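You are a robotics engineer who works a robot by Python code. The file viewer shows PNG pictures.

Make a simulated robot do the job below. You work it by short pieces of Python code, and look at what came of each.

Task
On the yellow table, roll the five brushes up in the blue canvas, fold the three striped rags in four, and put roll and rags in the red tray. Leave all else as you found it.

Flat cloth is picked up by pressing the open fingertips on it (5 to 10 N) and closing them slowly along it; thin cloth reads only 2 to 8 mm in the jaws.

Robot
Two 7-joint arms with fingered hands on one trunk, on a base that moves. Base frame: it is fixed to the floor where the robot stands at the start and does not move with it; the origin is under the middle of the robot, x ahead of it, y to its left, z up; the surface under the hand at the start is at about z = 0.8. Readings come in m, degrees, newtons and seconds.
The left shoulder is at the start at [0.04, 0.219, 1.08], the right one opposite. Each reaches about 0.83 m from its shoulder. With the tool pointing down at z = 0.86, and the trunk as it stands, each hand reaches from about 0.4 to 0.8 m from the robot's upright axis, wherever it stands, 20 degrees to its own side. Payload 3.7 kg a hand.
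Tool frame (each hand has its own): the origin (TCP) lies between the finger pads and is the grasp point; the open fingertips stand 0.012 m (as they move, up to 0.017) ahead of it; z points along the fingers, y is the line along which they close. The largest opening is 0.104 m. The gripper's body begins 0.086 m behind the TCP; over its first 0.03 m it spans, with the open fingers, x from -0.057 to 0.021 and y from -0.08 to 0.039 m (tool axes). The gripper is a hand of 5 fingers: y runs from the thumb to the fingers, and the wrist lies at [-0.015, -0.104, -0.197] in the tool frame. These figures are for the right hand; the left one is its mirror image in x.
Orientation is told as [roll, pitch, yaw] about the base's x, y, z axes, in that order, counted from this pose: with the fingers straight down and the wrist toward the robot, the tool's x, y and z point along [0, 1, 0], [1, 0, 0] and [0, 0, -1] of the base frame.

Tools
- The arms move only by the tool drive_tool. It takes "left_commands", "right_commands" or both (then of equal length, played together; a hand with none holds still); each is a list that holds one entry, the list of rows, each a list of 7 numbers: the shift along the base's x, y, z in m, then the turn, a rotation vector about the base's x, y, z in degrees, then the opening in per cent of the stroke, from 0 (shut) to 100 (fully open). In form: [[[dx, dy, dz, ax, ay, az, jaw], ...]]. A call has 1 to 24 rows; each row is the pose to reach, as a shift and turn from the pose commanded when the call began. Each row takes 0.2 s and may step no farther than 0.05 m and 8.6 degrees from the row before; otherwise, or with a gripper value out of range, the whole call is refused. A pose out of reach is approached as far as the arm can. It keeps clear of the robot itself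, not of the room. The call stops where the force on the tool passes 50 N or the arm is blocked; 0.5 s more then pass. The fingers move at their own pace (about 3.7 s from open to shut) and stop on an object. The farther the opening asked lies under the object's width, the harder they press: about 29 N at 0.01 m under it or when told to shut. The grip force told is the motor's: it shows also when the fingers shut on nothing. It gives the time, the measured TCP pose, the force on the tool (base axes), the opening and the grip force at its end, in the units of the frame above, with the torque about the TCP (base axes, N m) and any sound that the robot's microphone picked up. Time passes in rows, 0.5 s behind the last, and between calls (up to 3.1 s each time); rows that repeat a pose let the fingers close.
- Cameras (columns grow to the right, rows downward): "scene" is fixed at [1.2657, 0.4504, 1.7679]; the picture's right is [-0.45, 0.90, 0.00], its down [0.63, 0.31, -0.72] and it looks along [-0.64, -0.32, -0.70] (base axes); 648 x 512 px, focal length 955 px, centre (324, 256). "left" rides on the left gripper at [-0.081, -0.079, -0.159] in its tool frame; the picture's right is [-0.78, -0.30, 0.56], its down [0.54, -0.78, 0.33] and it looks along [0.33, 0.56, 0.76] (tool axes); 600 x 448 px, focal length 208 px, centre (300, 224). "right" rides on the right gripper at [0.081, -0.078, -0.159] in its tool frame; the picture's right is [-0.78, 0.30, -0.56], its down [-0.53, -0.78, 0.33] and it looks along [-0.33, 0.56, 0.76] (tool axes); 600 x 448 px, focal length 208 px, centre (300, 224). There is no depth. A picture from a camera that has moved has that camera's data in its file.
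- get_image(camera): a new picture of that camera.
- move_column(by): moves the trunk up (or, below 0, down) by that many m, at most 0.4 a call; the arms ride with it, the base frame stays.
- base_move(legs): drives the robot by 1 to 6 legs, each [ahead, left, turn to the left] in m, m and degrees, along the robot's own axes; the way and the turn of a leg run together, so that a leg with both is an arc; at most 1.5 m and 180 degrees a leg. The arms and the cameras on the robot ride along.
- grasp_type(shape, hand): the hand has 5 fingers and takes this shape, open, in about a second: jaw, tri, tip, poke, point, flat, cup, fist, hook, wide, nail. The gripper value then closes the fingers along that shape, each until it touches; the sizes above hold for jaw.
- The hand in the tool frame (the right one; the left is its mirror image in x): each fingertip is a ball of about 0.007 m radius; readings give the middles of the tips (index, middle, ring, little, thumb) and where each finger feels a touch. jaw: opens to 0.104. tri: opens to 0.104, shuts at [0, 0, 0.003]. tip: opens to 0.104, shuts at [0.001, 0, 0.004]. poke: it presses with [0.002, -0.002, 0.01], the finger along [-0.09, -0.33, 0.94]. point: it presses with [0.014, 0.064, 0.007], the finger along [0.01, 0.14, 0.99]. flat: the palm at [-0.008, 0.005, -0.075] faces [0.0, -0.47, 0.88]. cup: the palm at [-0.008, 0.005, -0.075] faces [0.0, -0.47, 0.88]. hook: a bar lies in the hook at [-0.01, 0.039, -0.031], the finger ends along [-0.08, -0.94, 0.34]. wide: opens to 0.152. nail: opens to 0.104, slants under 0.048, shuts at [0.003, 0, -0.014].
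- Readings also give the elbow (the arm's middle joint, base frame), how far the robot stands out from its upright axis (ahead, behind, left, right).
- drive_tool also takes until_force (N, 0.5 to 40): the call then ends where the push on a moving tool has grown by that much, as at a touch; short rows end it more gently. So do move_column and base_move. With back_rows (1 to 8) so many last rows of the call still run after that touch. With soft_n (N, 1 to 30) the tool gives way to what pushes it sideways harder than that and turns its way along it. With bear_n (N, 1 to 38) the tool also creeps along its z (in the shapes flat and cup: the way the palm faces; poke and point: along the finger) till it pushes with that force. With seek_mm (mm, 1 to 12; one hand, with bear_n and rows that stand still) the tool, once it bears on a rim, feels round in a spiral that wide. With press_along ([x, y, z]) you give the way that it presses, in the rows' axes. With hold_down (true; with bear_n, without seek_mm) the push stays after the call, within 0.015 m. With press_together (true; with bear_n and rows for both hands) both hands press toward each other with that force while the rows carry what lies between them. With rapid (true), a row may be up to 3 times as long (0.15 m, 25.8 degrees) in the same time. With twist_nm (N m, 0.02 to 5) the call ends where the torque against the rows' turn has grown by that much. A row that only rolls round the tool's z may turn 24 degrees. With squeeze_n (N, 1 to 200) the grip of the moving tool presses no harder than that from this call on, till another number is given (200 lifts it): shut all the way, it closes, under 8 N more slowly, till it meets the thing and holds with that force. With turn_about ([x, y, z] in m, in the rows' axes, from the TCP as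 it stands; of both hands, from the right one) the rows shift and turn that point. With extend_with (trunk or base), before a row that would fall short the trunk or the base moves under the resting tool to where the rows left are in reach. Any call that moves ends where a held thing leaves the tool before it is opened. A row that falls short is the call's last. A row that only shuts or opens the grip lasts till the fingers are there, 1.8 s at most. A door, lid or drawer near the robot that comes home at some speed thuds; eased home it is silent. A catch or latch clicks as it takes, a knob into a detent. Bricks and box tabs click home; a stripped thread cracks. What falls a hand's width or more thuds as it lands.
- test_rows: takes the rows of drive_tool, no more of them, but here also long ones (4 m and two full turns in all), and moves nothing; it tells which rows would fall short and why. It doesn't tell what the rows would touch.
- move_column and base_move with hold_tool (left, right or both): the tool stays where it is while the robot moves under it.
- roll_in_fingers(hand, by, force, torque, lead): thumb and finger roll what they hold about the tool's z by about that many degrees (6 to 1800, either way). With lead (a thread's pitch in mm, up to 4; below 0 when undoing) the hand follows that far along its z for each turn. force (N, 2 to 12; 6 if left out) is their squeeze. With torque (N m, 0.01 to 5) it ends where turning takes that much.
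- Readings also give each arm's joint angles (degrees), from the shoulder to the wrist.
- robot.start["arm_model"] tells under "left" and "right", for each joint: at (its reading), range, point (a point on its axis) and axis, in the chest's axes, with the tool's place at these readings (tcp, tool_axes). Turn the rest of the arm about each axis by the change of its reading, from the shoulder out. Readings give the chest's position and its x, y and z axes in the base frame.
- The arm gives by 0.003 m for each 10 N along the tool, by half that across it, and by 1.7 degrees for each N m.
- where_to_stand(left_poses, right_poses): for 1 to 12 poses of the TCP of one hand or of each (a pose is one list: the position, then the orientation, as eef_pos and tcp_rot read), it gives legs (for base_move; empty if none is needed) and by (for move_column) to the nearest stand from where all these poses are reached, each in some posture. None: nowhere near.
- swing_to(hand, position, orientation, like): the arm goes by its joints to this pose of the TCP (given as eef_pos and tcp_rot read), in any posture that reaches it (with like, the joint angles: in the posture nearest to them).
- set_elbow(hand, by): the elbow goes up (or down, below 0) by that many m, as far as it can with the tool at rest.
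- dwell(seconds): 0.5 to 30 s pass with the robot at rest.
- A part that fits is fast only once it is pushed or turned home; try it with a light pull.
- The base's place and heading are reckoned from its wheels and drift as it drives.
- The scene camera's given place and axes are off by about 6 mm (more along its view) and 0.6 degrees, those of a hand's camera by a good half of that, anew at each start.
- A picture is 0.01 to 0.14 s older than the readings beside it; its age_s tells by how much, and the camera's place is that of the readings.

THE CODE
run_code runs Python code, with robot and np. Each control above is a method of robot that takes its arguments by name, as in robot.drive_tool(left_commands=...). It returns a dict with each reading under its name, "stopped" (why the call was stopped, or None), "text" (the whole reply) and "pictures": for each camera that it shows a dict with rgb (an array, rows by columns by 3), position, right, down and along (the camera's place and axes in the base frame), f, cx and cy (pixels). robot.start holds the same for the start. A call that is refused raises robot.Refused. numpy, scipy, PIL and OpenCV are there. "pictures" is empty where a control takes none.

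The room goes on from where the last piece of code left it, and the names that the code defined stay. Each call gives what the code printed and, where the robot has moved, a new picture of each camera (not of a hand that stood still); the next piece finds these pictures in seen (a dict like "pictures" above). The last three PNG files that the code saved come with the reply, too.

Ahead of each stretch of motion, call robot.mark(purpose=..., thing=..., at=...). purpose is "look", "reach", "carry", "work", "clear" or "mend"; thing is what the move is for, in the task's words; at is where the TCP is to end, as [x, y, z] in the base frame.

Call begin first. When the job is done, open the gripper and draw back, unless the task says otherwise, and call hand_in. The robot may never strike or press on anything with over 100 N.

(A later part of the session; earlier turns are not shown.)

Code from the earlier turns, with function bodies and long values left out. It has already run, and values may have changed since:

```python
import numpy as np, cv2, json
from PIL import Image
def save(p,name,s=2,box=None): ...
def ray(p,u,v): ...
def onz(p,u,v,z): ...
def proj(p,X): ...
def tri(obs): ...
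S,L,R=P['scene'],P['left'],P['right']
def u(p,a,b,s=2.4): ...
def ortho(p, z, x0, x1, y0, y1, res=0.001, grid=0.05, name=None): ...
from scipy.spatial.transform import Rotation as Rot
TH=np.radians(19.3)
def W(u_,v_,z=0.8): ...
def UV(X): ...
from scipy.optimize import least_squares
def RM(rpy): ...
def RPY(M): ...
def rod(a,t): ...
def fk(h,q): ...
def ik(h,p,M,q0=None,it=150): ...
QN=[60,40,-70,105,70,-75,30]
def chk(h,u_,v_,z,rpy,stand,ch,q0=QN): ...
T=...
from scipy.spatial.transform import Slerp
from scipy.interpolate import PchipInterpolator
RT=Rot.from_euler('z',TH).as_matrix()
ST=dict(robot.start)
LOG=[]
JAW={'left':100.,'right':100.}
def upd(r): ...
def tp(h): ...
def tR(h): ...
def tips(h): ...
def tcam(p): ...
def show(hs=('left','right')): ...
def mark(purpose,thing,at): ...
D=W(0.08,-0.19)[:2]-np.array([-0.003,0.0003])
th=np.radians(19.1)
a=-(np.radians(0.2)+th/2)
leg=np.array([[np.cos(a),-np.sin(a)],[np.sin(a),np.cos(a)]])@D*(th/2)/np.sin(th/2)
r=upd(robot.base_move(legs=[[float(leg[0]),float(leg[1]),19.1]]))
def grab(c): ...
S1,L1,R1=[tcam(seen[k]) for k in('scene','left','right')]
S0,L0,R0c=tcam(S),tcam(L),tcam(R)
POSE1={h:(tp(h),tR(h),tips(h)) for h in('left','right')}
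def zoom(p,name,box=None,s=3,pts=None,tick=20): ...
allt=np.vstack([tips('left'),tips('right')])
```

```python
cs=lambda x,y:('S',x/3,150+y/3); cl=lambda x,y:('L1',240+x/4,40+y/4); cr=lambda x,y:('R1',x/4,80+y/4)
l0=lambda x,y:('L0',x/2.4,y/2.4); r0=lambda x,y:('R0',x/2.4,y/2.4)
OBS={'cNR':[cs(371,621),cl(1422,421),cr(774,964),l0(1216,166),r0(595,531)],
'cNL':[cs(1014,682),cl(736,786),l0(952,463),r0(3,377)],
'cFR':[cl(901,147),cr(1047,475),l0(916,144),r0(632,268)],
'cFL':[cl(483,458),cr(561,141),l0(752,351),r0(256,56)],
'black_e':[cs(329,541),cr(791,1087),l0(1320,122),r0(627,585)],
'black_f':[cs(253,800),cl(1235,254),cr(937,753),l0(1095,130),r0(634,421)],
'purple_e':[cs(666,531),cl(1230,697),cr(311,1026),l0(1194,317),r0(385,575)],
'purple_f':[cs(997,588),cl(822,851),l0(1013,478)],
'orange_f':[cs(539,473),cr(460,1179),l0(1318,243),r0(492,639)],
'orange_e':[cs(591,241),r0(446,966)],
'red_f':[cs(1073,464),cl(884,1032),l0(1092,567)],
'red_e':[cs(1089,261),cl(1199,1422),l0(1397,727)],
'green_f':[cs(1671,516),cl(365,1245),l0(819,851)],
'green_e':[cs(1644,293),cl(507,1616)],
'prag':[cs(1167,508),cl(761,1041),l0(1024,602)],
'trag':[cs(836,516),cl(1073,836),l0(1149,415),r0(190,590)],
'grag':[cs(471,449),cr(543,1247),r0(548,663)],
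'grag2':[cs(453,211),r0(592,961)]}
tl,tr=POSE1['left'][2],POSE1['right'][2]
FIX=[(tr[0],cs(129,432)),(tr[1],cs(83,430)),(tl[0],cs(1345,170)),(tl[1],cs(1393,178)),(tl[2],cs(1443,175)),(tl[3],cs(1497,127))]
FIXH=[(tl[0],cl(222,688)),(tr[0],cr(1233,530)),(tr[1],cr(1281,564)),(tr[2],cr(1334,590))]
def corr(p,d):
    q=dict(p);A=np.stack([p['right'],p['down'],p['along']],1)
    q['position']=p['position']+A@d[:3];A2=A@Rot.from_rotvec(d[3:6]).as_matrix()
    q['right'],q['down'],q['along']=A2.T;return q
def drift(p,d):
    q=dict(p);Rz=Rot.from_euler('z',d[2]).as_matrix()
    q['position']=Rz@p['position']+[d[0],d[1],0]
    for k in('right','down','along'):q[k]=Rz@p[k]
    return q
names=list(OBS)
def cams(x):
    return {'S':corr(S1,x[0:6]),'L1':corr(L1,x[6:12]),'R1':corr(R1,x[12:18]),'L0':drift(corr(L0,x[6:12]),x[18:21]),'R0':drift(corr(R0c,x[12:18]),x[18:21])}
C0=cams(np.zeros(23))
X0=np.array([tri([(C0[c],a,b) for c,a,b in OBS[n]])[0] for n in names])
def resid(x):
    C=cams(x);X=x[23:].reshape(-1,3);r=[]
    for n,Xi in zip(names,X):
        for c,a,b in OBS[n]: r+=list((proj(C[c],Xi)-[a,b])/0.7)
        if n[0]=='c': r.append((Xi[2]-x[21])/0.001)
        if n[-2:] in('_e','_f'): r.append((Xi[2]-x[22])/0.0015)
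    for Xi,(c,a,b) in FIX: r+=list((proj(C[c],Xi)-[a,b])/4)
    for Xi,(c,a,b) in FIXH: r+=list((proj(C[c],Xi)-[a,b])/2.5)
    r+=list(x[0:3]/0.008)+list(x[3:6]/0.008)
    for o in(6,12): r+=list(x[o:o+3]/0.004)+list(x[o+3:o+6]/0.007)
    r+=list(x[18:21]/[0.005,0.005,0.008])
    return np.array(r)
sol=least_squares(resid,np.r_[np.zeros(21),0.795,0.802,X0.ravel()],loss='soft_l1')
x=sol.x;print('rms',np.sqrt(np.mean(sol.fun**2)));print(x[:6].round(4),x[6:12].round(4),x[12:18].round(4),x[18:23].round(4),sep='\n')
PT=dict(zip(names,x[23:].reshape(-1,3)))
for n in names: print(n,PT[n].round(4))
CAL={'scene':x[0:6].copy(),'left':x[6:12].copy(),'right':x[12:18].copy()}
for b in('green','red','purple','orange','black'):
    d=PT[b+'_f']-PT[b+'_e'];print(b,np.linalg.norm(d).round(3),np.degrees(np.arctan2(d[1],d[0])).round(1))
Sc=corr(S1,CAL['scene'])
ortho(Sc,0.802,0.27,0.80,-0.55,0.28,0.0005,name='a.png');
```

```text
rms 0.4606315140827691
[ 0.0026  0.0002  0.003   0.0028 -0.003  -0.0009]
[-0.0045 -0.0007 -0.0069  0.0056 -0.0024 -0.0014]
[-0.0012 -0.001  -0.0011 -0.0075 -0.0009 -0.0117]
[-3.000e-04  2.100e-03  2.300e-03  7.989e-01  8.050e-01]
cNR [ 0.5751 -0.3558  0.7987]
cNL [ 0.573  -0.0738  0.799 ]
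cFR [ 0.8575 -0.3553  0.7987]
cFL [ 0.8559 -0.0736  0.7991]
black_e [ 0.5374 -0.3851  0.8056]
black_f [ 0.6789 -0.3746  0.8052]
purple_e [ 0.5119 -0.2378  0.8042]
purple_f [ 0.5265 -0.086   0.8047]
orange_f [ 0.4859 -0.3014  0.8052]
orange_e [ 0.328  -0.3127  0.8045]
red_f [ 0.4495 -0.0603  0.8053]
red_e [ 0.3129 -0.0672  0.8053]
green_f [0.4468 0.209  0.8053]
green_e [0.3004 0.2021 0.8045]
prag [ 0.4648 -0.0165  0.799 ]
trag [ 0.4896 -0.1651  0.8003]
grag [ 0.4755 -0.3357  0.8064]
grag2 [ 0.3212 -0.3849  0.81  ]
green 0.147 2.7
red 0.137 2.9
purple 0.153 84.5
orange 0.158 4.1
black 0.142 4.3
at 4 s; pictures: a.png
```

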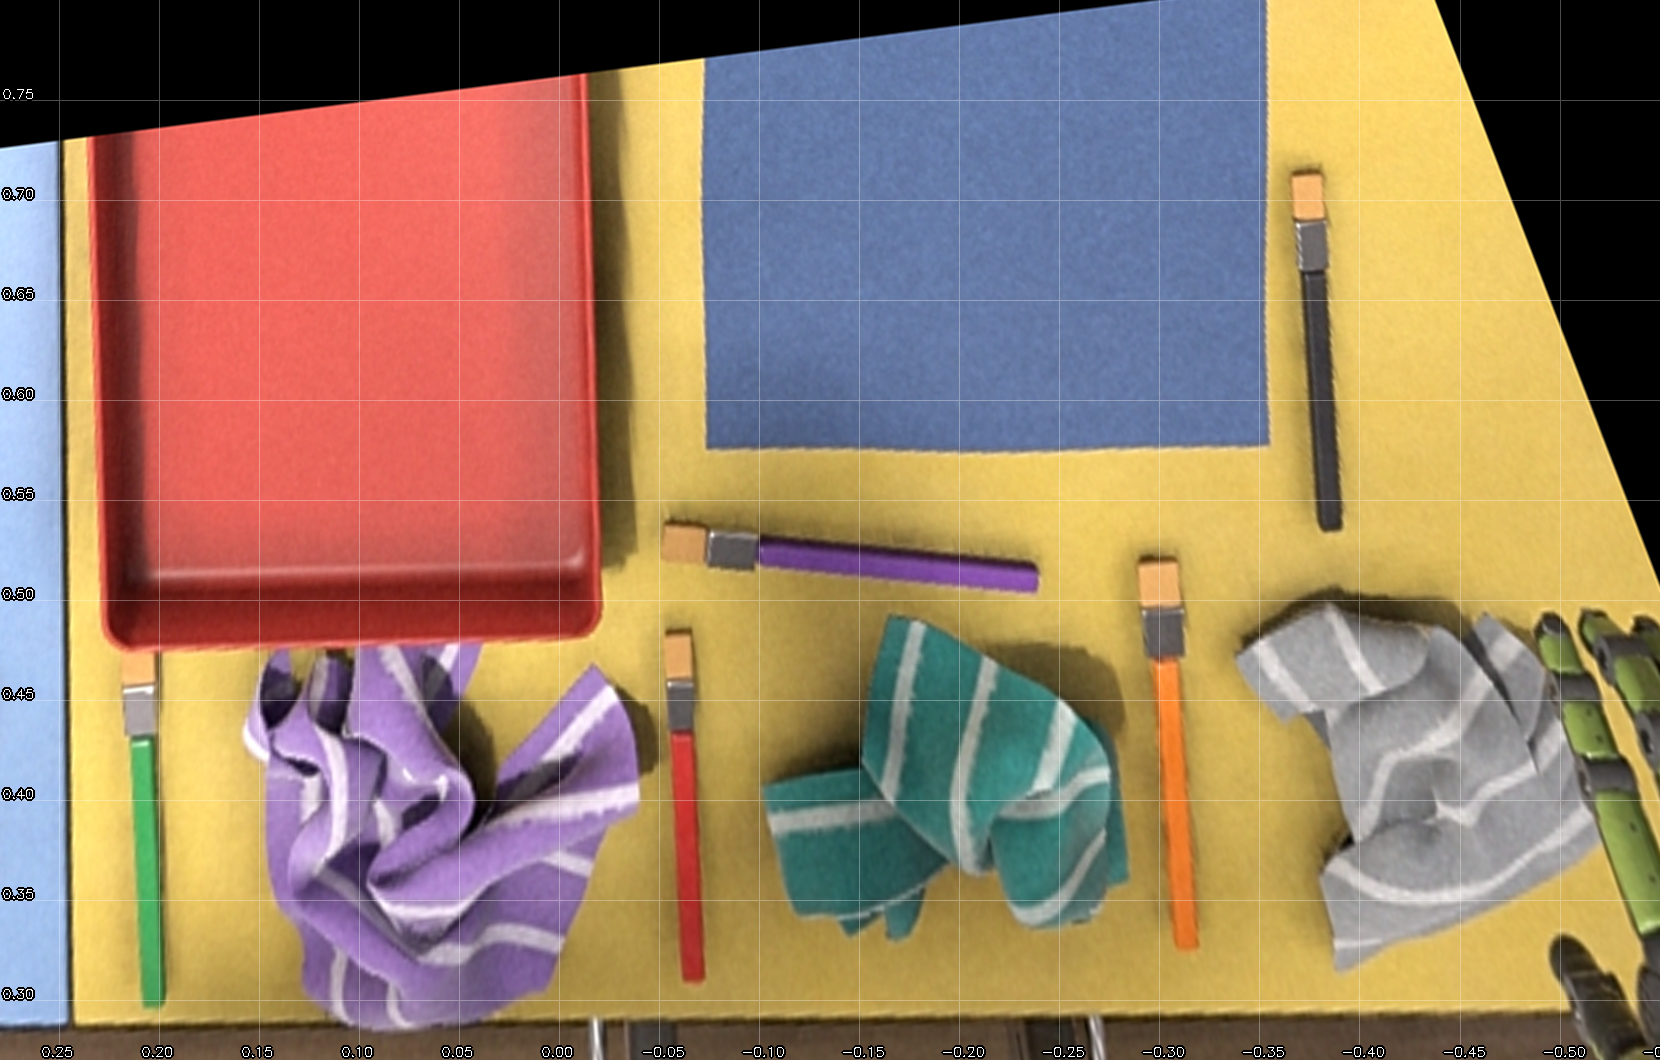

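```python
def grab(c):
    r=robot.get_image(camera=c); return corr(tcam(r['pictures'][c]),CAL[c])
def sn(c): return corr(tcam(seen[c]),CAL[c])
def plan(h,wps,v=0.16,w=36.,jv=27.):
    """dense smooth path through way points (pos,rpy|matrix|None,jaw|None); returns sampler and natural duration"""
    Ps=[tp(h)];Rs=[tR(h)];Js=[JAW[h]]
    for wp in wps:
        p,r,j=(list(wp)+[None,None])[:3]
        Ps.append(Ps[-1] if p is None else np.array(p,float))
        Rs.append(Rs[-1] if r is None else (RM(r) if np.ndim(r)==1 else np.array(r)))
        Js.append(Js[-1] if j is None else j)
    Ps=np.array(Ps);rr=Rot.from_matrix(np.array(Rs))
    ang=np.degrees((rr[1:]*rr[:-1].inv()).magnitude())
    dt=np.maximum.reduce([np.linalg.norm(np.diff(Ps,axis=0),axis=1)/v,ang/w,np.abs(np.diff(Js))/jv,np.full(len(ang),0.05)])
    return Ps,rr,np.array(Js,float),dt
def sampler(Ps,rr,Js,dt):
    T=np.r_[0,np.cumsum(dt)];fp=PchipInterpolator(T,Ps);fr=Slerp(T,rr)
    return (lambda t:(fp(t),fr(t),float(np.interp(t,T,Js)))),T[-1]
def rows_for(paths,v=0.16,w=36.,jv=27.,ease=True,n=None):
    pl={h:plan(h,wp,v,w,jv) for h,wp in paths.items()}
    if len(pl)==2 and len(pl['left'][3])==len(pl['right'][3]):
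        d=np.maximum(pl['left'][3],pl['right'][3]);pl={h:a[:3]+(d,) for h,a in pl.items()}
    sm={h:sampler(*a) for h,a in pl.items()}
    N=n or max(1,int(np.ceil(max(T for _,T in sm.values())/0.2))+(1 if ease else 0))
    while True:
        wts=np.ones(N)
        if ease and N>=4: wts[0]=0.55;wts[-1]=0.45
        s=np.clip(np.cumsum(wts)/wts.sum(),0,1)
        out={h:[f(min(si*T,T)) for si in s] for h,(f,T) in sm.items()};ok=True
        for h,o in out.items():
            pp=np.array([tp(h)]+[a[0] for a in o]);rr=Rot.concatenate([Rot.from_matrix(tR(h))]+[a[1] for a in o])
            if np.linalg.norm(np.diff(pp,axis=0),axis=1).max()>0.047 or np.degrees((rr[1:]*rr[:-1].inv()).magnitude()).max()>8.3: ok=False
        if ok: return out
        N+=1
def torows(o,p0,M0):
    return [[float(a) for a in np.r_[RT@(p-p0),RT@np.degrees((r*Rot.from_matrix(M0).inv()).as_rotvec()),np.clip(j,0,100)]] for p,r,j in o]
def go(paths,v=0.16,w=36.,jv=27.,ease=True,n=None,test=False,hold=0,verbose=False,**kw):
    out=rows_for(paths,v,w,jv,ease,n)
    for h in out: out[h]+= [out[h][-1]]*hold
    N=len(next(iter(out.values())))
    if test:
        k=int(np.ceil(N/24));idx=sorted(set(list(range(N-1,-1,-k))))
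        r=robot.test_rows(**{h+'_commands':[torows([o[i] for i in idx],tp(h),tR(h))] for h,o in out.items()});print(N,'rows:',r['text']);return r
    k=int(np.ceil(N/24));cuts=[int(round(i*N/k)) for i in range(k+1)]
    ref={h:(tp(h),tR(h)) for h in out}
    for a,b in zip(cuts[:-1],cuts[1:]):
        r=upd(robot.drive_tool(**{h+'_commands':[torows(o[a:b],*ref[h])] for h,o in out.items()},**kw));LOG.append(r['text'])
        for h,o in out.items(): JAW[h]=o[b-1][2];ref[h]=(o[b-1][0],o[b-1][1].as_matrix())
        if verbose: print(r['text'])
        if r['stopped']: print('STOPPED:',r['stopped']);break
    return r
def pct(wd): return wd/0.104*100
def bpt(b,s):
    d=PT[b+'_f']-PT[b+'_e'];d[2]=0;d/=np.linalg.norm(d);return PT[b+'_e']+d*s,np.degrees(np.arctan2(d[1],d[0]))
g,ga=bpt('green',0.10)
mark('reach','green brush',[g[0],g[1],0.80])
r=upd(robot.grasp_type(shape='nail',hand='left'));print(ST['left_fingertips'],ST['left_width'])
path={'left':[([g[0]+0.015,g[1]-0.015,0.90],[0,0,ga-80],pct(0.036)),([g[0],g[1],0.835],[0,0,ga-90],pct(0.028))]}
r=go(path,test=True)
```

```text
[[-0.0006, 0.0579, 0.0022], [0.0082, -0.0038, -0.0454], [0.0254, -0.0066, -0.0534], [0.0363, -0.0096, -0.0568], [-0.0001, -0.0591, 0.0016]] 0.0977
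16 rows: every row is in reach
left fingertips at the last pose, as now bent (base frame): [[0.331, 0.273, 0.834], [0.316, 0.333, 0.883], [0.329, 0.342, 0.891], [0.339, 0.348, 0.895], [0.287, 0.382, 0.834]]
at 5 s; pictures: scene, left
```

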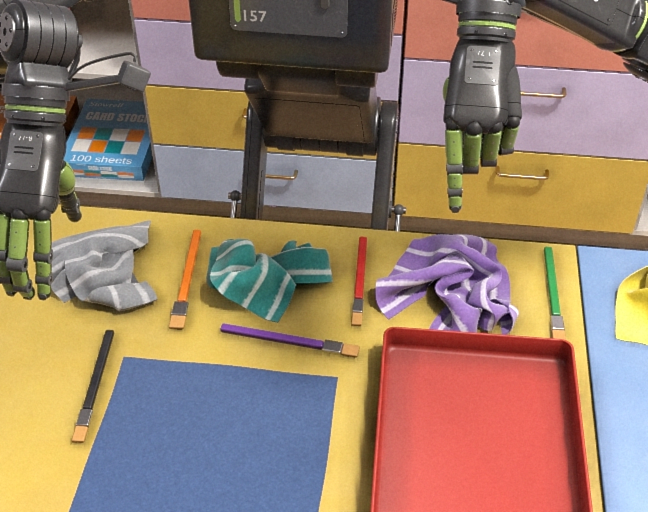

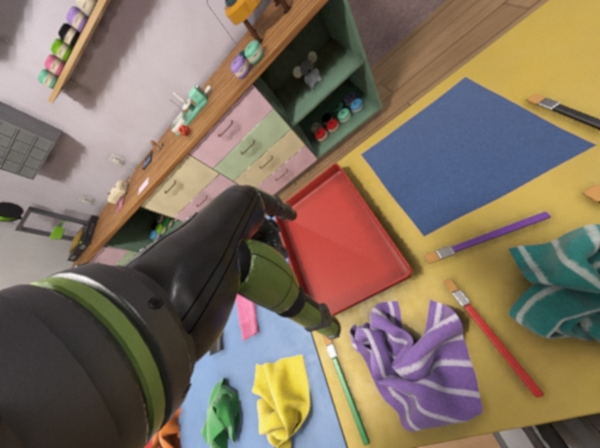

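```python
path={'left':[([g[0]+0.015,g[1]-0.015,0.89],[0,0,ga-80],pct(0.036)),([g[0],g[1],0.822],[0,0,ga-90],pct(0.026))]}
r=go(path);show('left');print(ST['left_fingertips']);print(tips('left').round(4))
Lc=grab('left');Sc=grab('scene')
pts=np.vstack([tips('left')[[0,4]],PT['green_e'],PT['green_f'],g])
zoom(Lc,'a.png',(180,140,480,400),4,pts)
zoom(Sc,'b.png',(470,170,648,370),5,pts);
```

```text
left uvz [0.3998 0.2062 0.8224] rpy [  0.   -0.2 -87.4] F [ 0.1 -0.  -0.2] w 0.0265 g 0.0 q [ 40  88 -66  99 126 -62 -95] el [0.14 0.34 1.15]
  t 11.6 stopped None
[[-0.0016, 0.0201, -0.0135], [0.0084, -0.0026, -0.0473], [0.0249, -0.0071, -0.0548], [0.0365, -0.0078, -0.0612], [-0.0019, -0.0211, -0.0151]]
[[0.3991 0.1861 0.836 ]
 [0.4081 0.2094 0.8697]
 [0.4244 0.2147 0.8772]
 [0.4359 0.2159 0.8836]
 [0.397  0.2273 0.8374]]
at 12 s; pictures: scene, left, a.png, b.png
```

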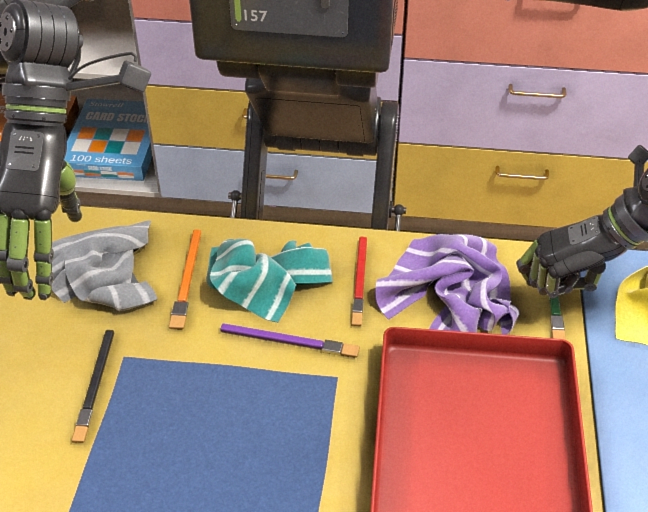

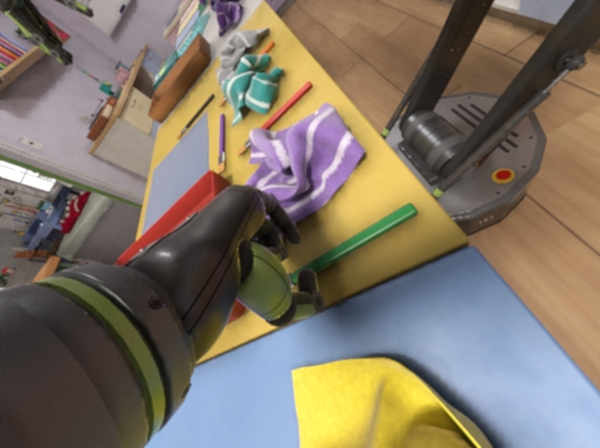

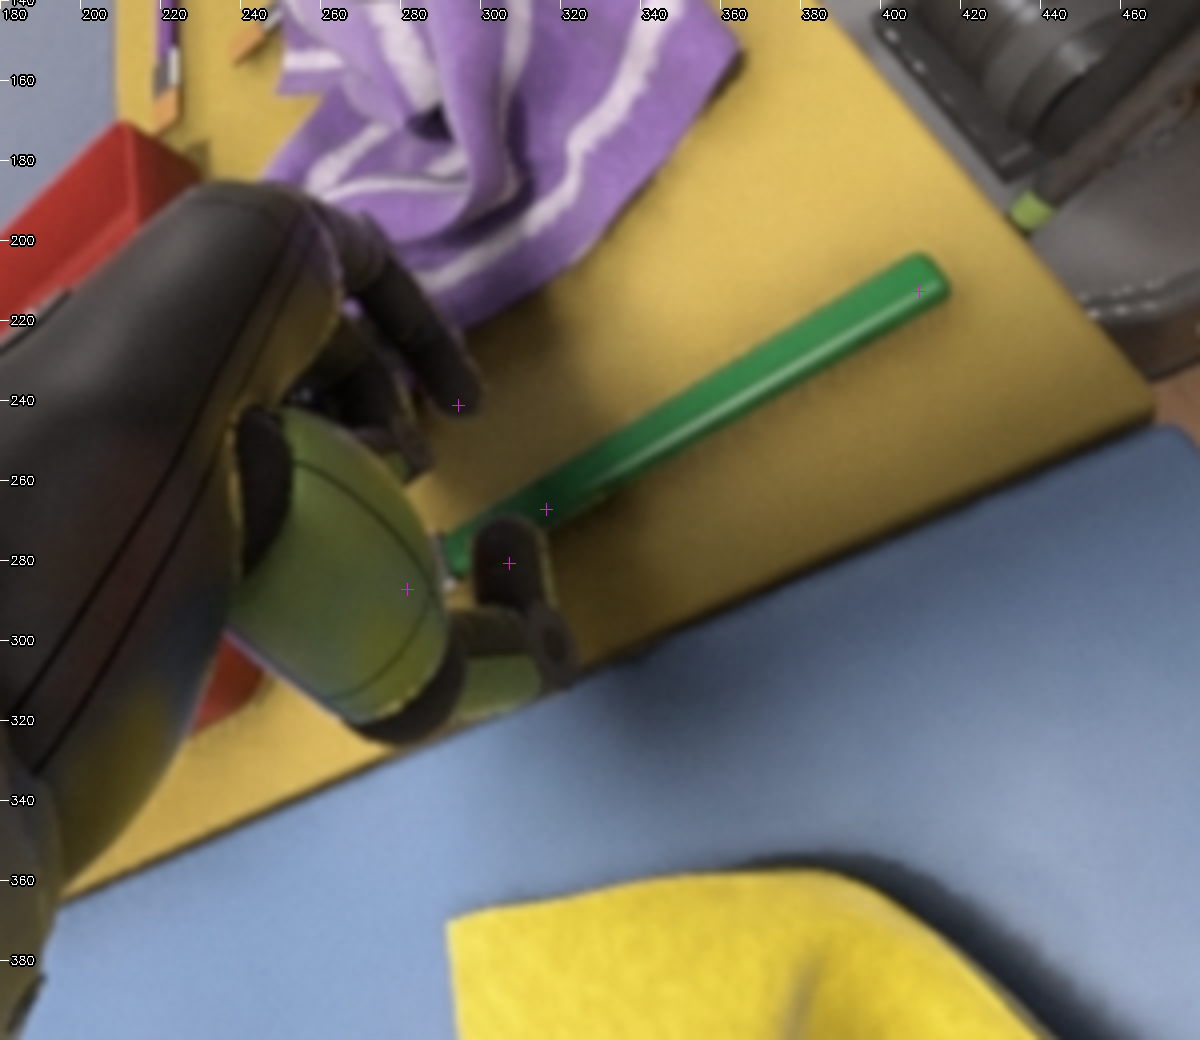

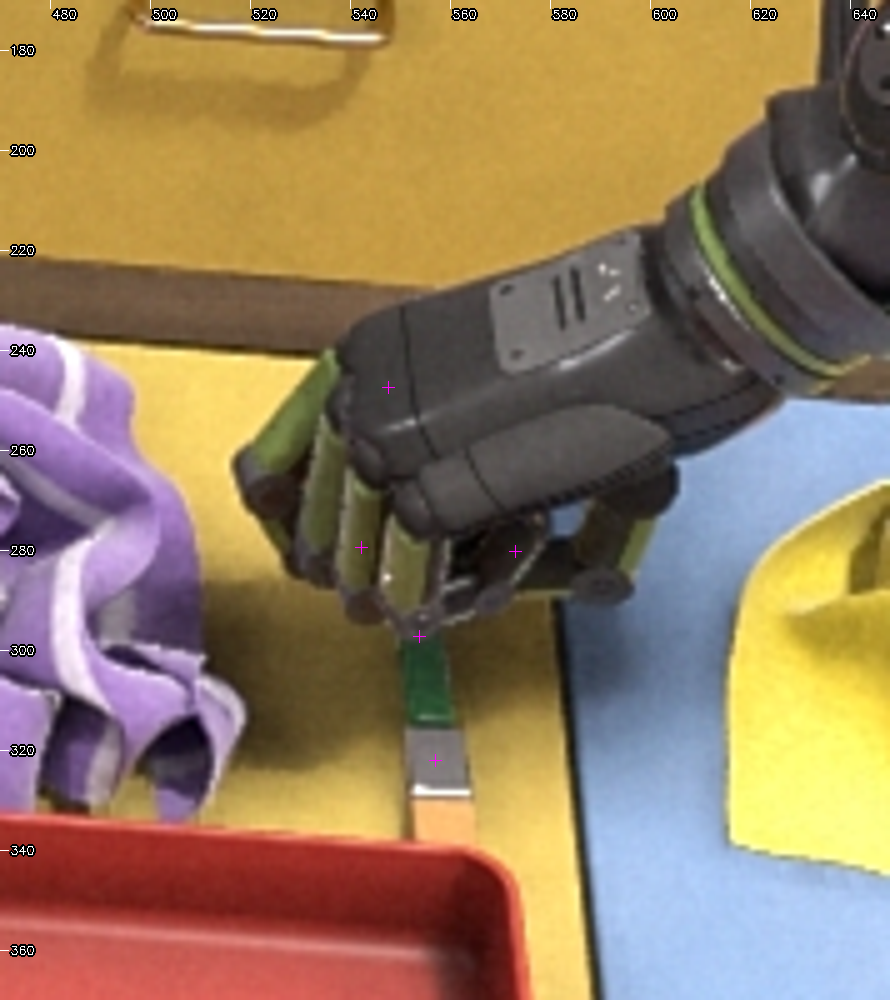

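```python
def rel(h,rows,**kw):
    """rows: (du,dv,dz,jaw) in the table frame, from the commanded pose"""
    rr=[[float(a) for a in np.r_[RT@np.array(q[:3],float),0,0,0,q[3]]] for q in rows]
    r=upd(robot.drive_tool(**{h+'_commands':[rr]},**kw));LOG.append(r['text']);JAW[h]=rows[-1][3];return r
j=JAW['left']
r=rel('left',[(0,0.001,-0.012,j),(0,0.001,-0.022,j)]+[(0,0.001,-0.022-0.003*i,j) for i in range(1,8)],until_force=3)
print(r['text']);show('left')
if r['stopped']:
    r=rel('left',[(0,0,0,0)],squeeze_n=5,bear_n=3);print(r['text']);show('left')
    if ST['left_width']>0.004:
        mark('carry','green brush',[0.667,-0.20,0.80])
        r=rel('left',[(0,0,0.008*i,0) for i in range(1,5)]);print(r['text']);show('left')
```

```text
t: 14.0
left_eef_pos: [0.3092, 0.3271, 0.7924]
left_tcp_rot: [0.0, -0.2, -68.1]
left_contact_force: [0.1, -0.2, 1.8]
left_ft_torque: [-0.03, -0.01, 0.0]
left_width: 0.0267
left_grip_force: 0.1
left_shape: nail
left_fingertips: [[-0.0016, 0.0201, -0.0135], [0.0084, -0.0026, -0.0473], [0.0249, -0.0071, -0.0548], [0.0365, -0.0078, -0.0612], [-0.0019, -0.0211, -0.0151]]
left_touch: [[-0.0066, 0.0161, -0.0074], -, -, -, -]
left_joint angles: [37.7, 85.4, -66.9, 95.7, 125.6, -59.5, -98.1]
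left_elbow: [0.0321, 0.3731, 1.133]
right_eef_pos: [0.7292, -0.1398, 1.0521]
right_tcp_rot: [0.3, -0.3, 19.1]
right_contact_force: [0.0, 0.1, -0.1]
right_ft_torque: [-0.01, -0.02, -0.01]
right_width: 0.1037
right_grip_force: 0.0
right_shape: jaw
right_fingertips: [[0.0062, 0.0578, 0.0024], [-0.011, 0.0588, 0.0039], [-0.0285, 0.0585, -0.0003], [-0.0432, 0.0569, -0.0189], [0.0, -0.0595, 0.0023]]
right_joint angles: [76.7, 38.5, -54.6, 100.0, -127.0, 94.5, -132.0]
right_elbow: [0.5509, -0.438, 1.114]
left joints allow a turn about the tool's z of: [120.0, -50.0]
trunk travel left (down, up): [-0.399, 0.072]
robot x, y, heading: [0.1441, -0.1536, 19.4]
stands out: [0.64, 0.34, 0.59, 0.48]
chest position: [0.1413, -0.153, 1.1618]
chest axes: [[0.9434, 0.3316, -0.0015], [-0.3316, 0.9434, -0.001], [0.0011, 0.0014, 1.0]]
stopped in row 7 (left hand): the force on the tool changed by as much as was asked; the commanded pose now lies on the row's line, as far along as the tool got
left uvz [0.3999 0.2065 0.7924] rpy [  0.   -0.2 -87.4] F [ 0.  -0.2  1.8] w 0.0267 g 0.1 q [ 38  85 -67  96 126 -60 -98] el [0.15 0.34 1.13]
  t 14.0 stopped stopped in row 7 (left hand): the force on the tool changed by as much as was asked; the commanded pose now lies on the row's line, as far along as the tool got
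t: 15.7
left_eef_pos: [0.3087, 0.3272, 0.7922]
left_tcp_rot: [0.0, -0.2, -68.1]
left_contact_force: [0.1, -0.4, 2.0]
left_ft_torque: [-0.03, 0.03, -0.02]
left_width: 0.0086
left_grip_force: 5.4
left_shape: nail
left_fingertips: [[-0.0026, 0.0099, -0.0139], [0.0085, -0.0026, -0.0521], [0.0249, -0.0073, -0.0601], [0.0359, -0.007, -0.0663], [-0.0031, -0.0132, -0.0144]]
left_touch: [[-0.0025, 0.0074, -0.0104], -, -, -, [-0.0024, -0.006, -0.0129]]
left_joint angles: [37.7, 85.5, -66.9, 95.7, 125.7, -59.4, -98.2]
left_elbow: [0.0321, 0.3731, 1.133]
right_eef_pos: [0.7293, -0.1399, 1.0521]
right_tcp_rot: [0.3, -0.3, 19.1]
right_contact_force: [0.0, 0.0, -0.1]
right_ft_torque: [-0.01, -0.01, 0.0]
right_width: 0.1037
right_grip_force: 0.0
right_shape: jaw
right_fingertips: [[0.0062, 0.0578, 0.0024], [-0.011, 0.0588, 0.0039], [-0.0285, 0.0585, -0.0003], [-0.0432, 0.0569, -0.0189], [0.0, -0.0595, 0.0023]]
right_joint angles: [76.7, 38.5, -54.6, 100.0, -127.0, 94.5, -132.0]
right_elbow: [0.5509, -0.438, 1.114]
left joints allow a turn about the tool's z of: [120.0, -50.0]
trunk travel left (down, up): [-0.399, 0.072]
robot x, y, heading: [0.144, -0.1536, 19.4]
stands out: [0.64, 0.34, 0.59, 0.48]
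chest position: [0.1412, -0.1531, 1.1618]
chest axes: [[0.9434, 0.3317, -0.0015], [-0.3317, 0.9434, -0.0009], [0.0011, 0.0014, 1.0]]
left uvz [0.3995 0.2068 0.7922] rpy [  0.   -0.2 -87.4] F [-0.  -0.4  2. ] w 0.0086 g 5.4 q [ 38  86 -67  96 126 -59 -98] el [0.15 0.34 1.13]
  t 15.7 stopped None
t: 16.9
left_eef_pos: [0.3085, 0.3278, 0.8239]
left_tcp_rot: [0.1, -0.1, -68.0]
left_contact_force: [-0.1, 0.3, -0.1]
left_ft_torque: [-0.04, -0.01, 0.0]
left_width: 0.0073
left_grip_force: 5.0
left_shape: nail
left_fingertips: [[-0.0041, 0.0094, -0.0134], [0.0081, -0.0031, -0.0555], [0.025, -0.0062, -0.0632], [0.0364, -0.0061, -0.069], [-0.0016, -0.0129, -0.0154]]
left_touch: [[-0.0032, 0.0059, -0.0133], -, -, -, [-0.0018, -0.007, -0.0136]]
left_joint angles: [39.4, 88.5, -64.8, 98.9, 125.9, -62.0, -95.2]
left_elbow: [0.0221, 0.3721, 1.1471]
right_eef_pos: [0.7292, -0.1399, 1.0522]
right_tcp_rot: [0.3, -0.3, 19.1]
right_contact_force: [0.1, 0.1, 0.0]
right_ft_torque: [-0.02, 0.0, 0.0]
right_width: 0.1037
right_grip_force: 0.1
right_shape: jaw
right_fingertips: [[0.0062, 0.0578, 0.0024], [-0.011, 0.0588, 0.0039], [-0.0285, 0.0585, -0.0003], [-0.0432, 0.0569, -0.0189], [0.0, -0.0595, 0.0023]]
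right_joint angles: [76.6, 38.5, -54.6, 100.0, -127.0, 94.5, -132.0]
right_elbow: [0.5509, -0.438, 1.114]
left joints allow a turn about the tool's z of: [120.0, -50.0]
trunk travel left (down, up): [-0.399, 0.072]
robot x, y, heading: [0.1441, -0.1536, 19.4]
stands out: [0.64, 0.34, 0.59, 0.48]
chest position: [0.1412, -0.1529, 1.1618]
chest axes: [[0.9434, 0.3317, -0.0016], [-0.3317, 0.9434, -0.0011], [0.0011, 0.0016, 1.0]]
left uvz [0.3995 0.2074 0.8239] rpy [  0.1  -0.1 -87.3] F [ 0.   0.3 -0.1] w 0.0073 g 5.0 q [ 39  88 -65  99 126 -62 -95] el [0.14 0.34 1.15]
  t 16.9 stopped None
at 17 s; pictures: scene, left
```

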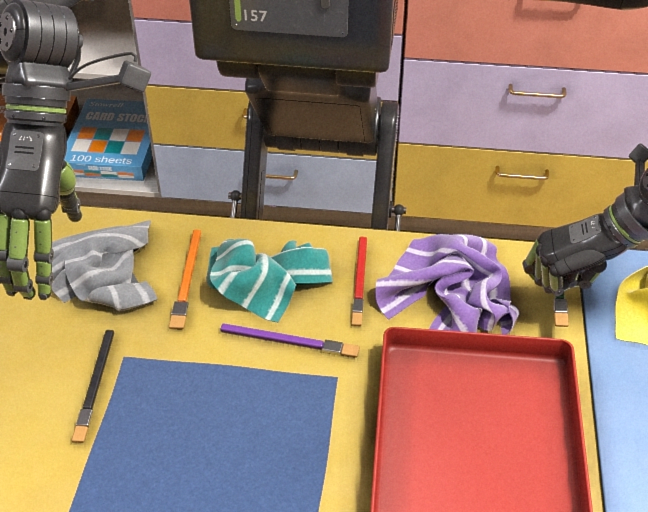

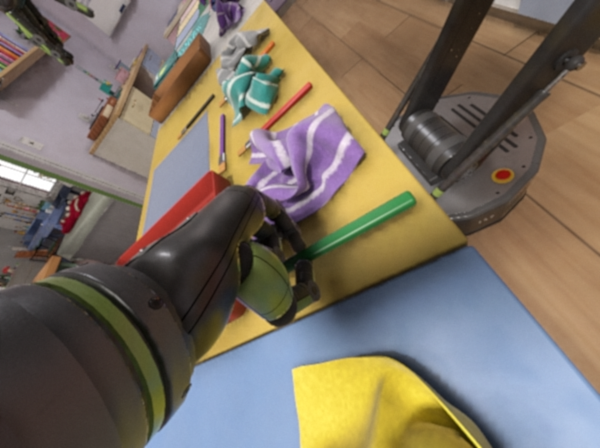

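```python
Lc=grab('left');Sc=grab('scene')
dz=np.array([0,0,0.0317])
pts=np.vstack([PT['green_e']+dz,PT['green_f']+dz,g+dz])
zoom(Lc,'a.png',(240,160,440,340),6,pts,tick=10)
zoom(Sc,'b.png',(510,220,620,350),8,pts,tick=10);
```

```text
at 17 s; pictures: a.png, b.png
```

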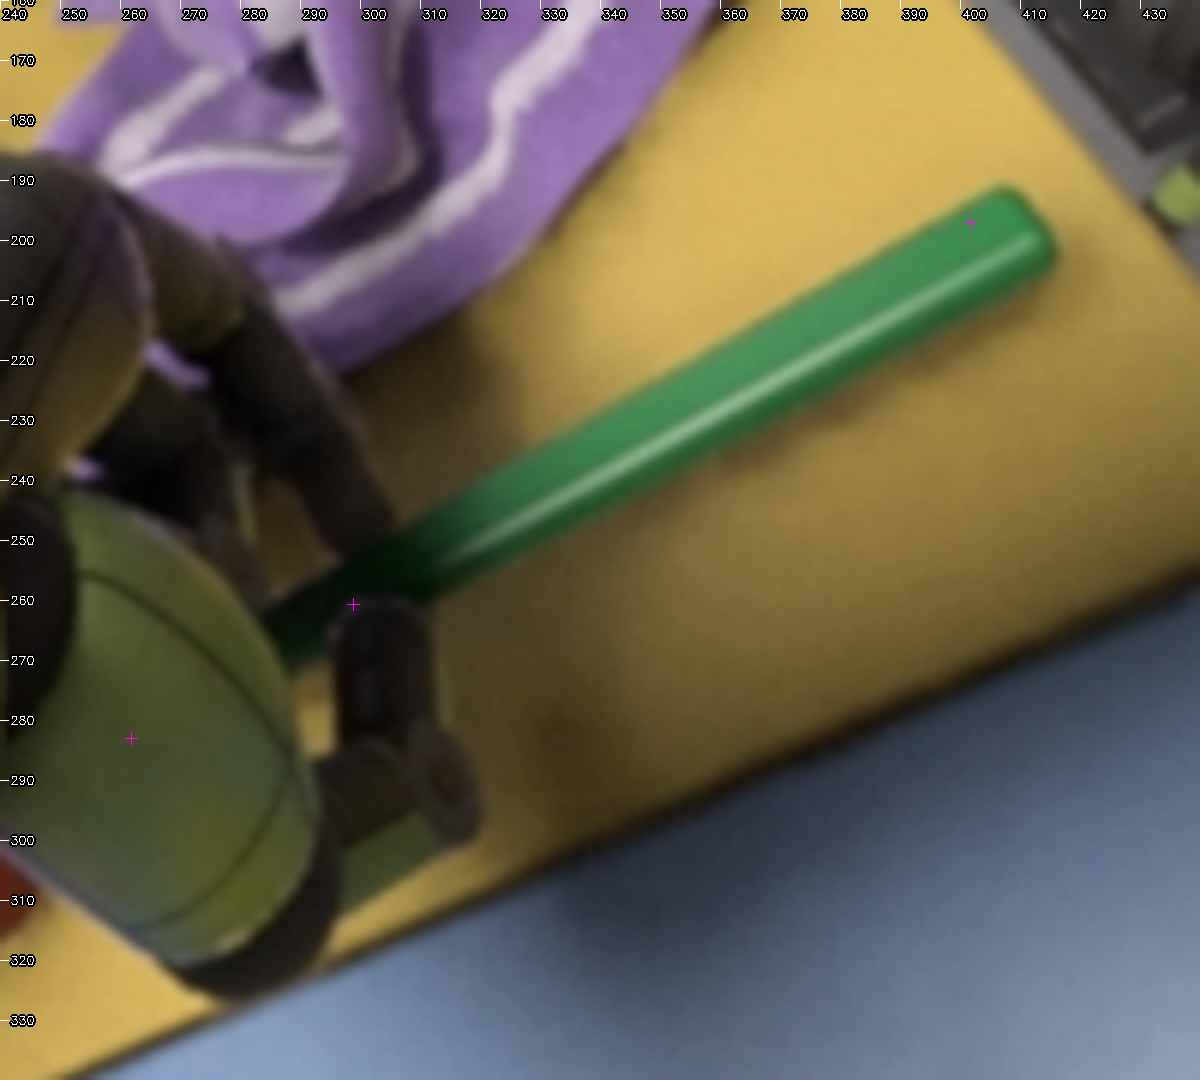

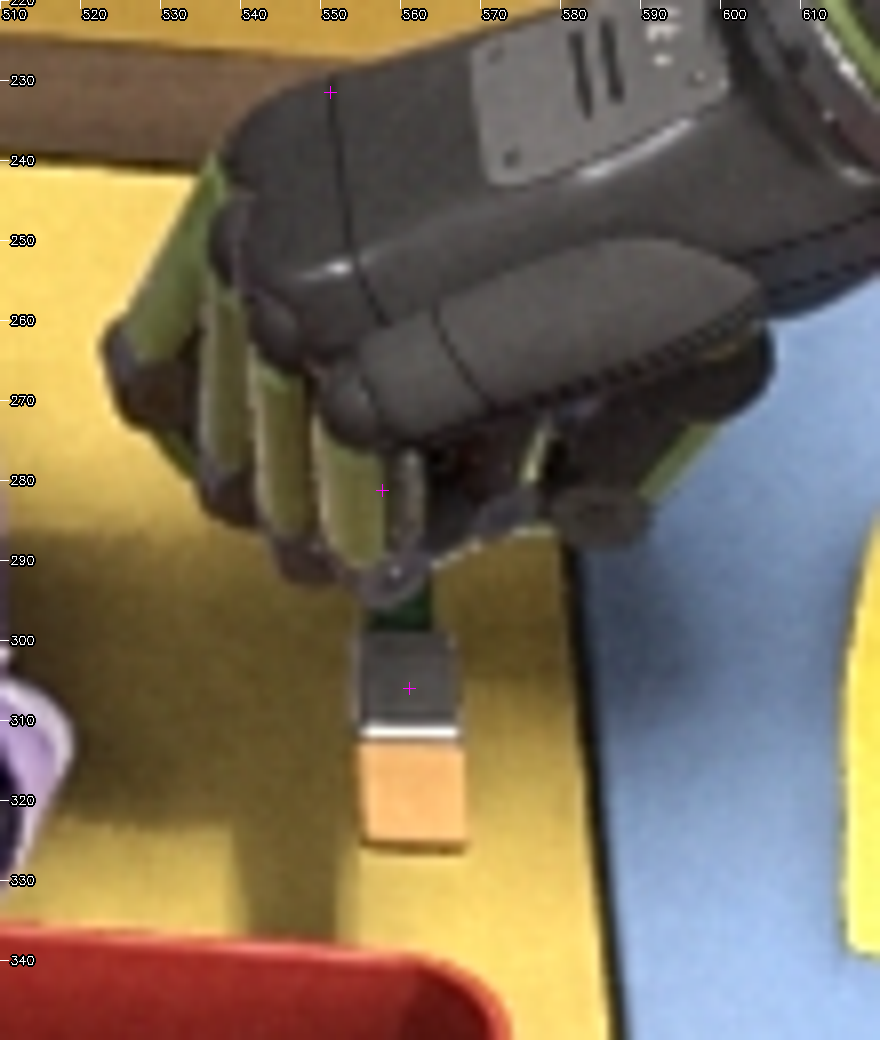

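```python
def bpose(p,rpy): return [float(a) for a in RT@np.array(p,float)],[float(a) for a in RPY(RT@RM(rpy))]
o,oa=bpt('orange',0.106)
mark('reach','orange brush',[o[0],o[1],0.793])
r=upd(robot.grasp_type(shape='nail',hand='right'))
pos,ori=bpose([o[0]+0.02,o[1]-0.02,0.95],[0,0,oa+80])
try:
    r=upd(robot.swing_to(hand='right',position=pos,orientation=ori,like=[58,52,-68,112,88,-65,-35]));print(r['text'])
except robot.Refused as e: print('refused',e)
show()
```

```text
t: 23.9
left_eef_pos: [0.3085, 0.3275, 0.8235]
left_tcp_rot: [0.1, -0.2, -68.1]
left_contact_force: [-0.1, 0.3, 0.1]
left_ft_torque: [-0.02, -0.02, 0.01]
left_width: 0.0076
left_grip_force: 5.1
left_shape: nail
left_fingertips: [[-0.0038, 0.0099, -0.0136], [0.0081, -0.0031, -0.0555], [0.0251, -0.0056, -0.0645], [0.0364, -0.0061, -0.069], [-0.0031, -0.0128, -0.0152]]
left_touch: [[-0.0034, 0.0046, -0.0121], -, -, -, [-0.0039, -0.0076, -0.0138]]
left_joint angles: [39.4, 88.3, -64.8, 98.7, 125.9, -62.2, -95.3]
left_elbow: [0.023, 0.372, 1.1461]
right_eef_pos: [0.5364, -0.1568, 0.9503]
right_tcp_rot: [0.0, 0.1, 103.5]
right_contact_force: [-0.1, 0.1, 0.0]
right_ft_torque: [-0.01, -0.01, 0.0]
right_width: 0.104
right_grip_force: 0.1
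right_shape: nail
right_fingertips: [[0.0013, 0.0581, 0.0021], [-0.0088, -0.0038, -0.0471], [-0.0253, -0.0075, -0.0544], [-0.0361, -0.0074, -0.062], [-0.0002, -0.0602, 0.0021]]
right_joint angles: [63.2, 56.8, -60.4, 120.7, 96.6, -69.3, -26.1]
right_elbow: [0.498, -0.5319, 1.0859]
trunk travel left (down, up): [-0.399, 0.072]
robot x, y, heading: [0.1441, -0.1536, 19.4]
stands out: [0.44, 0.34, 0.59, 0.54]
chest position: [0.1408, -0.1532, 1.1619]
chest axes: [[0.9434, 0.3317, -0.001], [-0.3317, 0.9434, -0.0009], [0.0007, 0.0012, 1.0]]
left uvz [0.3994 0.2071 0.8235] rpy [  0.1  -0.2 -87.4] F [0.  0.3 0.1] w 0.0076 g 5.1 q [ 39  88 -65  99 126 -62 -95] el [0.14 0.34 1.15]
right uvz [ 0.4544 -0.3253  0.9503] rpy [-0.   0.1 84.2] F [-0.1  0.1  0. ] w 0.104 g 0.1 q [ 63  57 -60 121  97 -69 -26] el [ 0.29 -0.67  1.09]
  t 23.9 stopped None
at 24 s; pictures: scene, right
```

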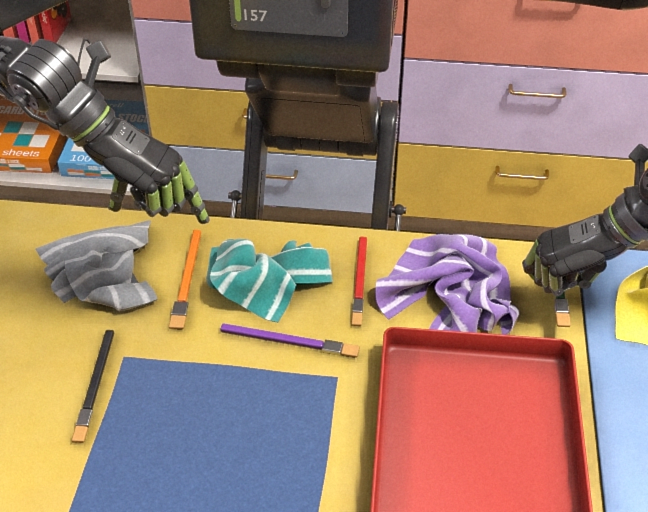

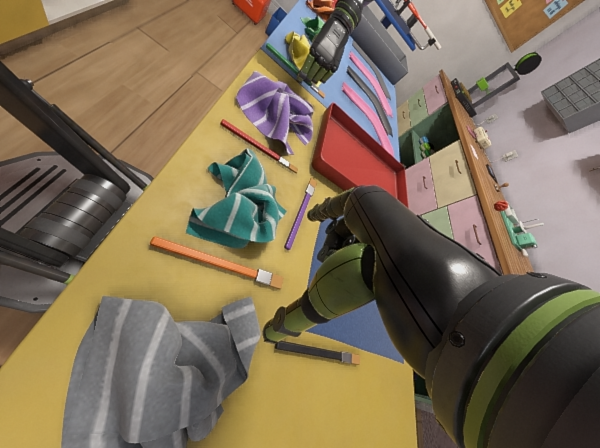

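```python
JAW['right']=100.
mark('carry','green brush',[0.696,-0.20,0.797])
path={'left':[([0.405,0.195,0.885],[0,0,-82],0),([0.56,-0.02,0.905],[0,0,-40],0),([0.69,-0.19,0.85],[0,0,-3],0),([0.696,-0.20,0.797],[0,0,0],0)],
      'right':[([o[0],o[1],0.87],[0,0,oa+88],pct(0.03)),([o[0],o[1],0.815],[0,0,oa+90],pct(0.024))]}
r=go(path,test=True)
r=go(path,v=0.2);show()
Sc=grab('scene');Rc=grab('right');Lc=grab('left')
pts=np.vstack([tips('right')[[0,4]],PT['orange_e'],PT['orange_f'],o])
zoom(Rc,'a.png',(150,140,420,380),4,pts)
zoom(Lc,'b.png',(180,100,520,400),3);
```

```text
20 rows: every row is in reach
left fingertips at the last pose, as now bent (base frame): [[0.734, 0.041, 0.811], [0.718, 0.048, 0.853], [0.71, 0.063, 0.861], [0.705, 0.074, 0.866], [0.712, 0.034, 0.812]]
right fingertips at the last pose, as now bent (base frame): [[0.486, -0.092, 0.813], [0.519, -0.145, 0.862], [0.535, -0.141, 0.87], [0.546, -0.138, 0.877], [0.533, -0.2, 0.813]]
left uvz [ 0.6959 -0.1998  0.797 ] rpy [ 0.1  0.4 -0.2] F [-0.1  0.4 -0.1] w 0.0076 g 5.1 q [ 60   5 -70  63  26 -68  58] el [0.4  0.04 1.01]
right uvz [ 0.4333 -0.3054  0.8153] rpy [-0.1 -0.1 94. ] F [-0.3  0.3 -0.2] w 0.0246 g 0.0 q [ 49  52 -68 115  86 -60 -42] el [ 0.28 -0.65  1.03]
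  t 28.5 stopped None
at 29 s; pictures: scene, right, left, a.png, b.png
```

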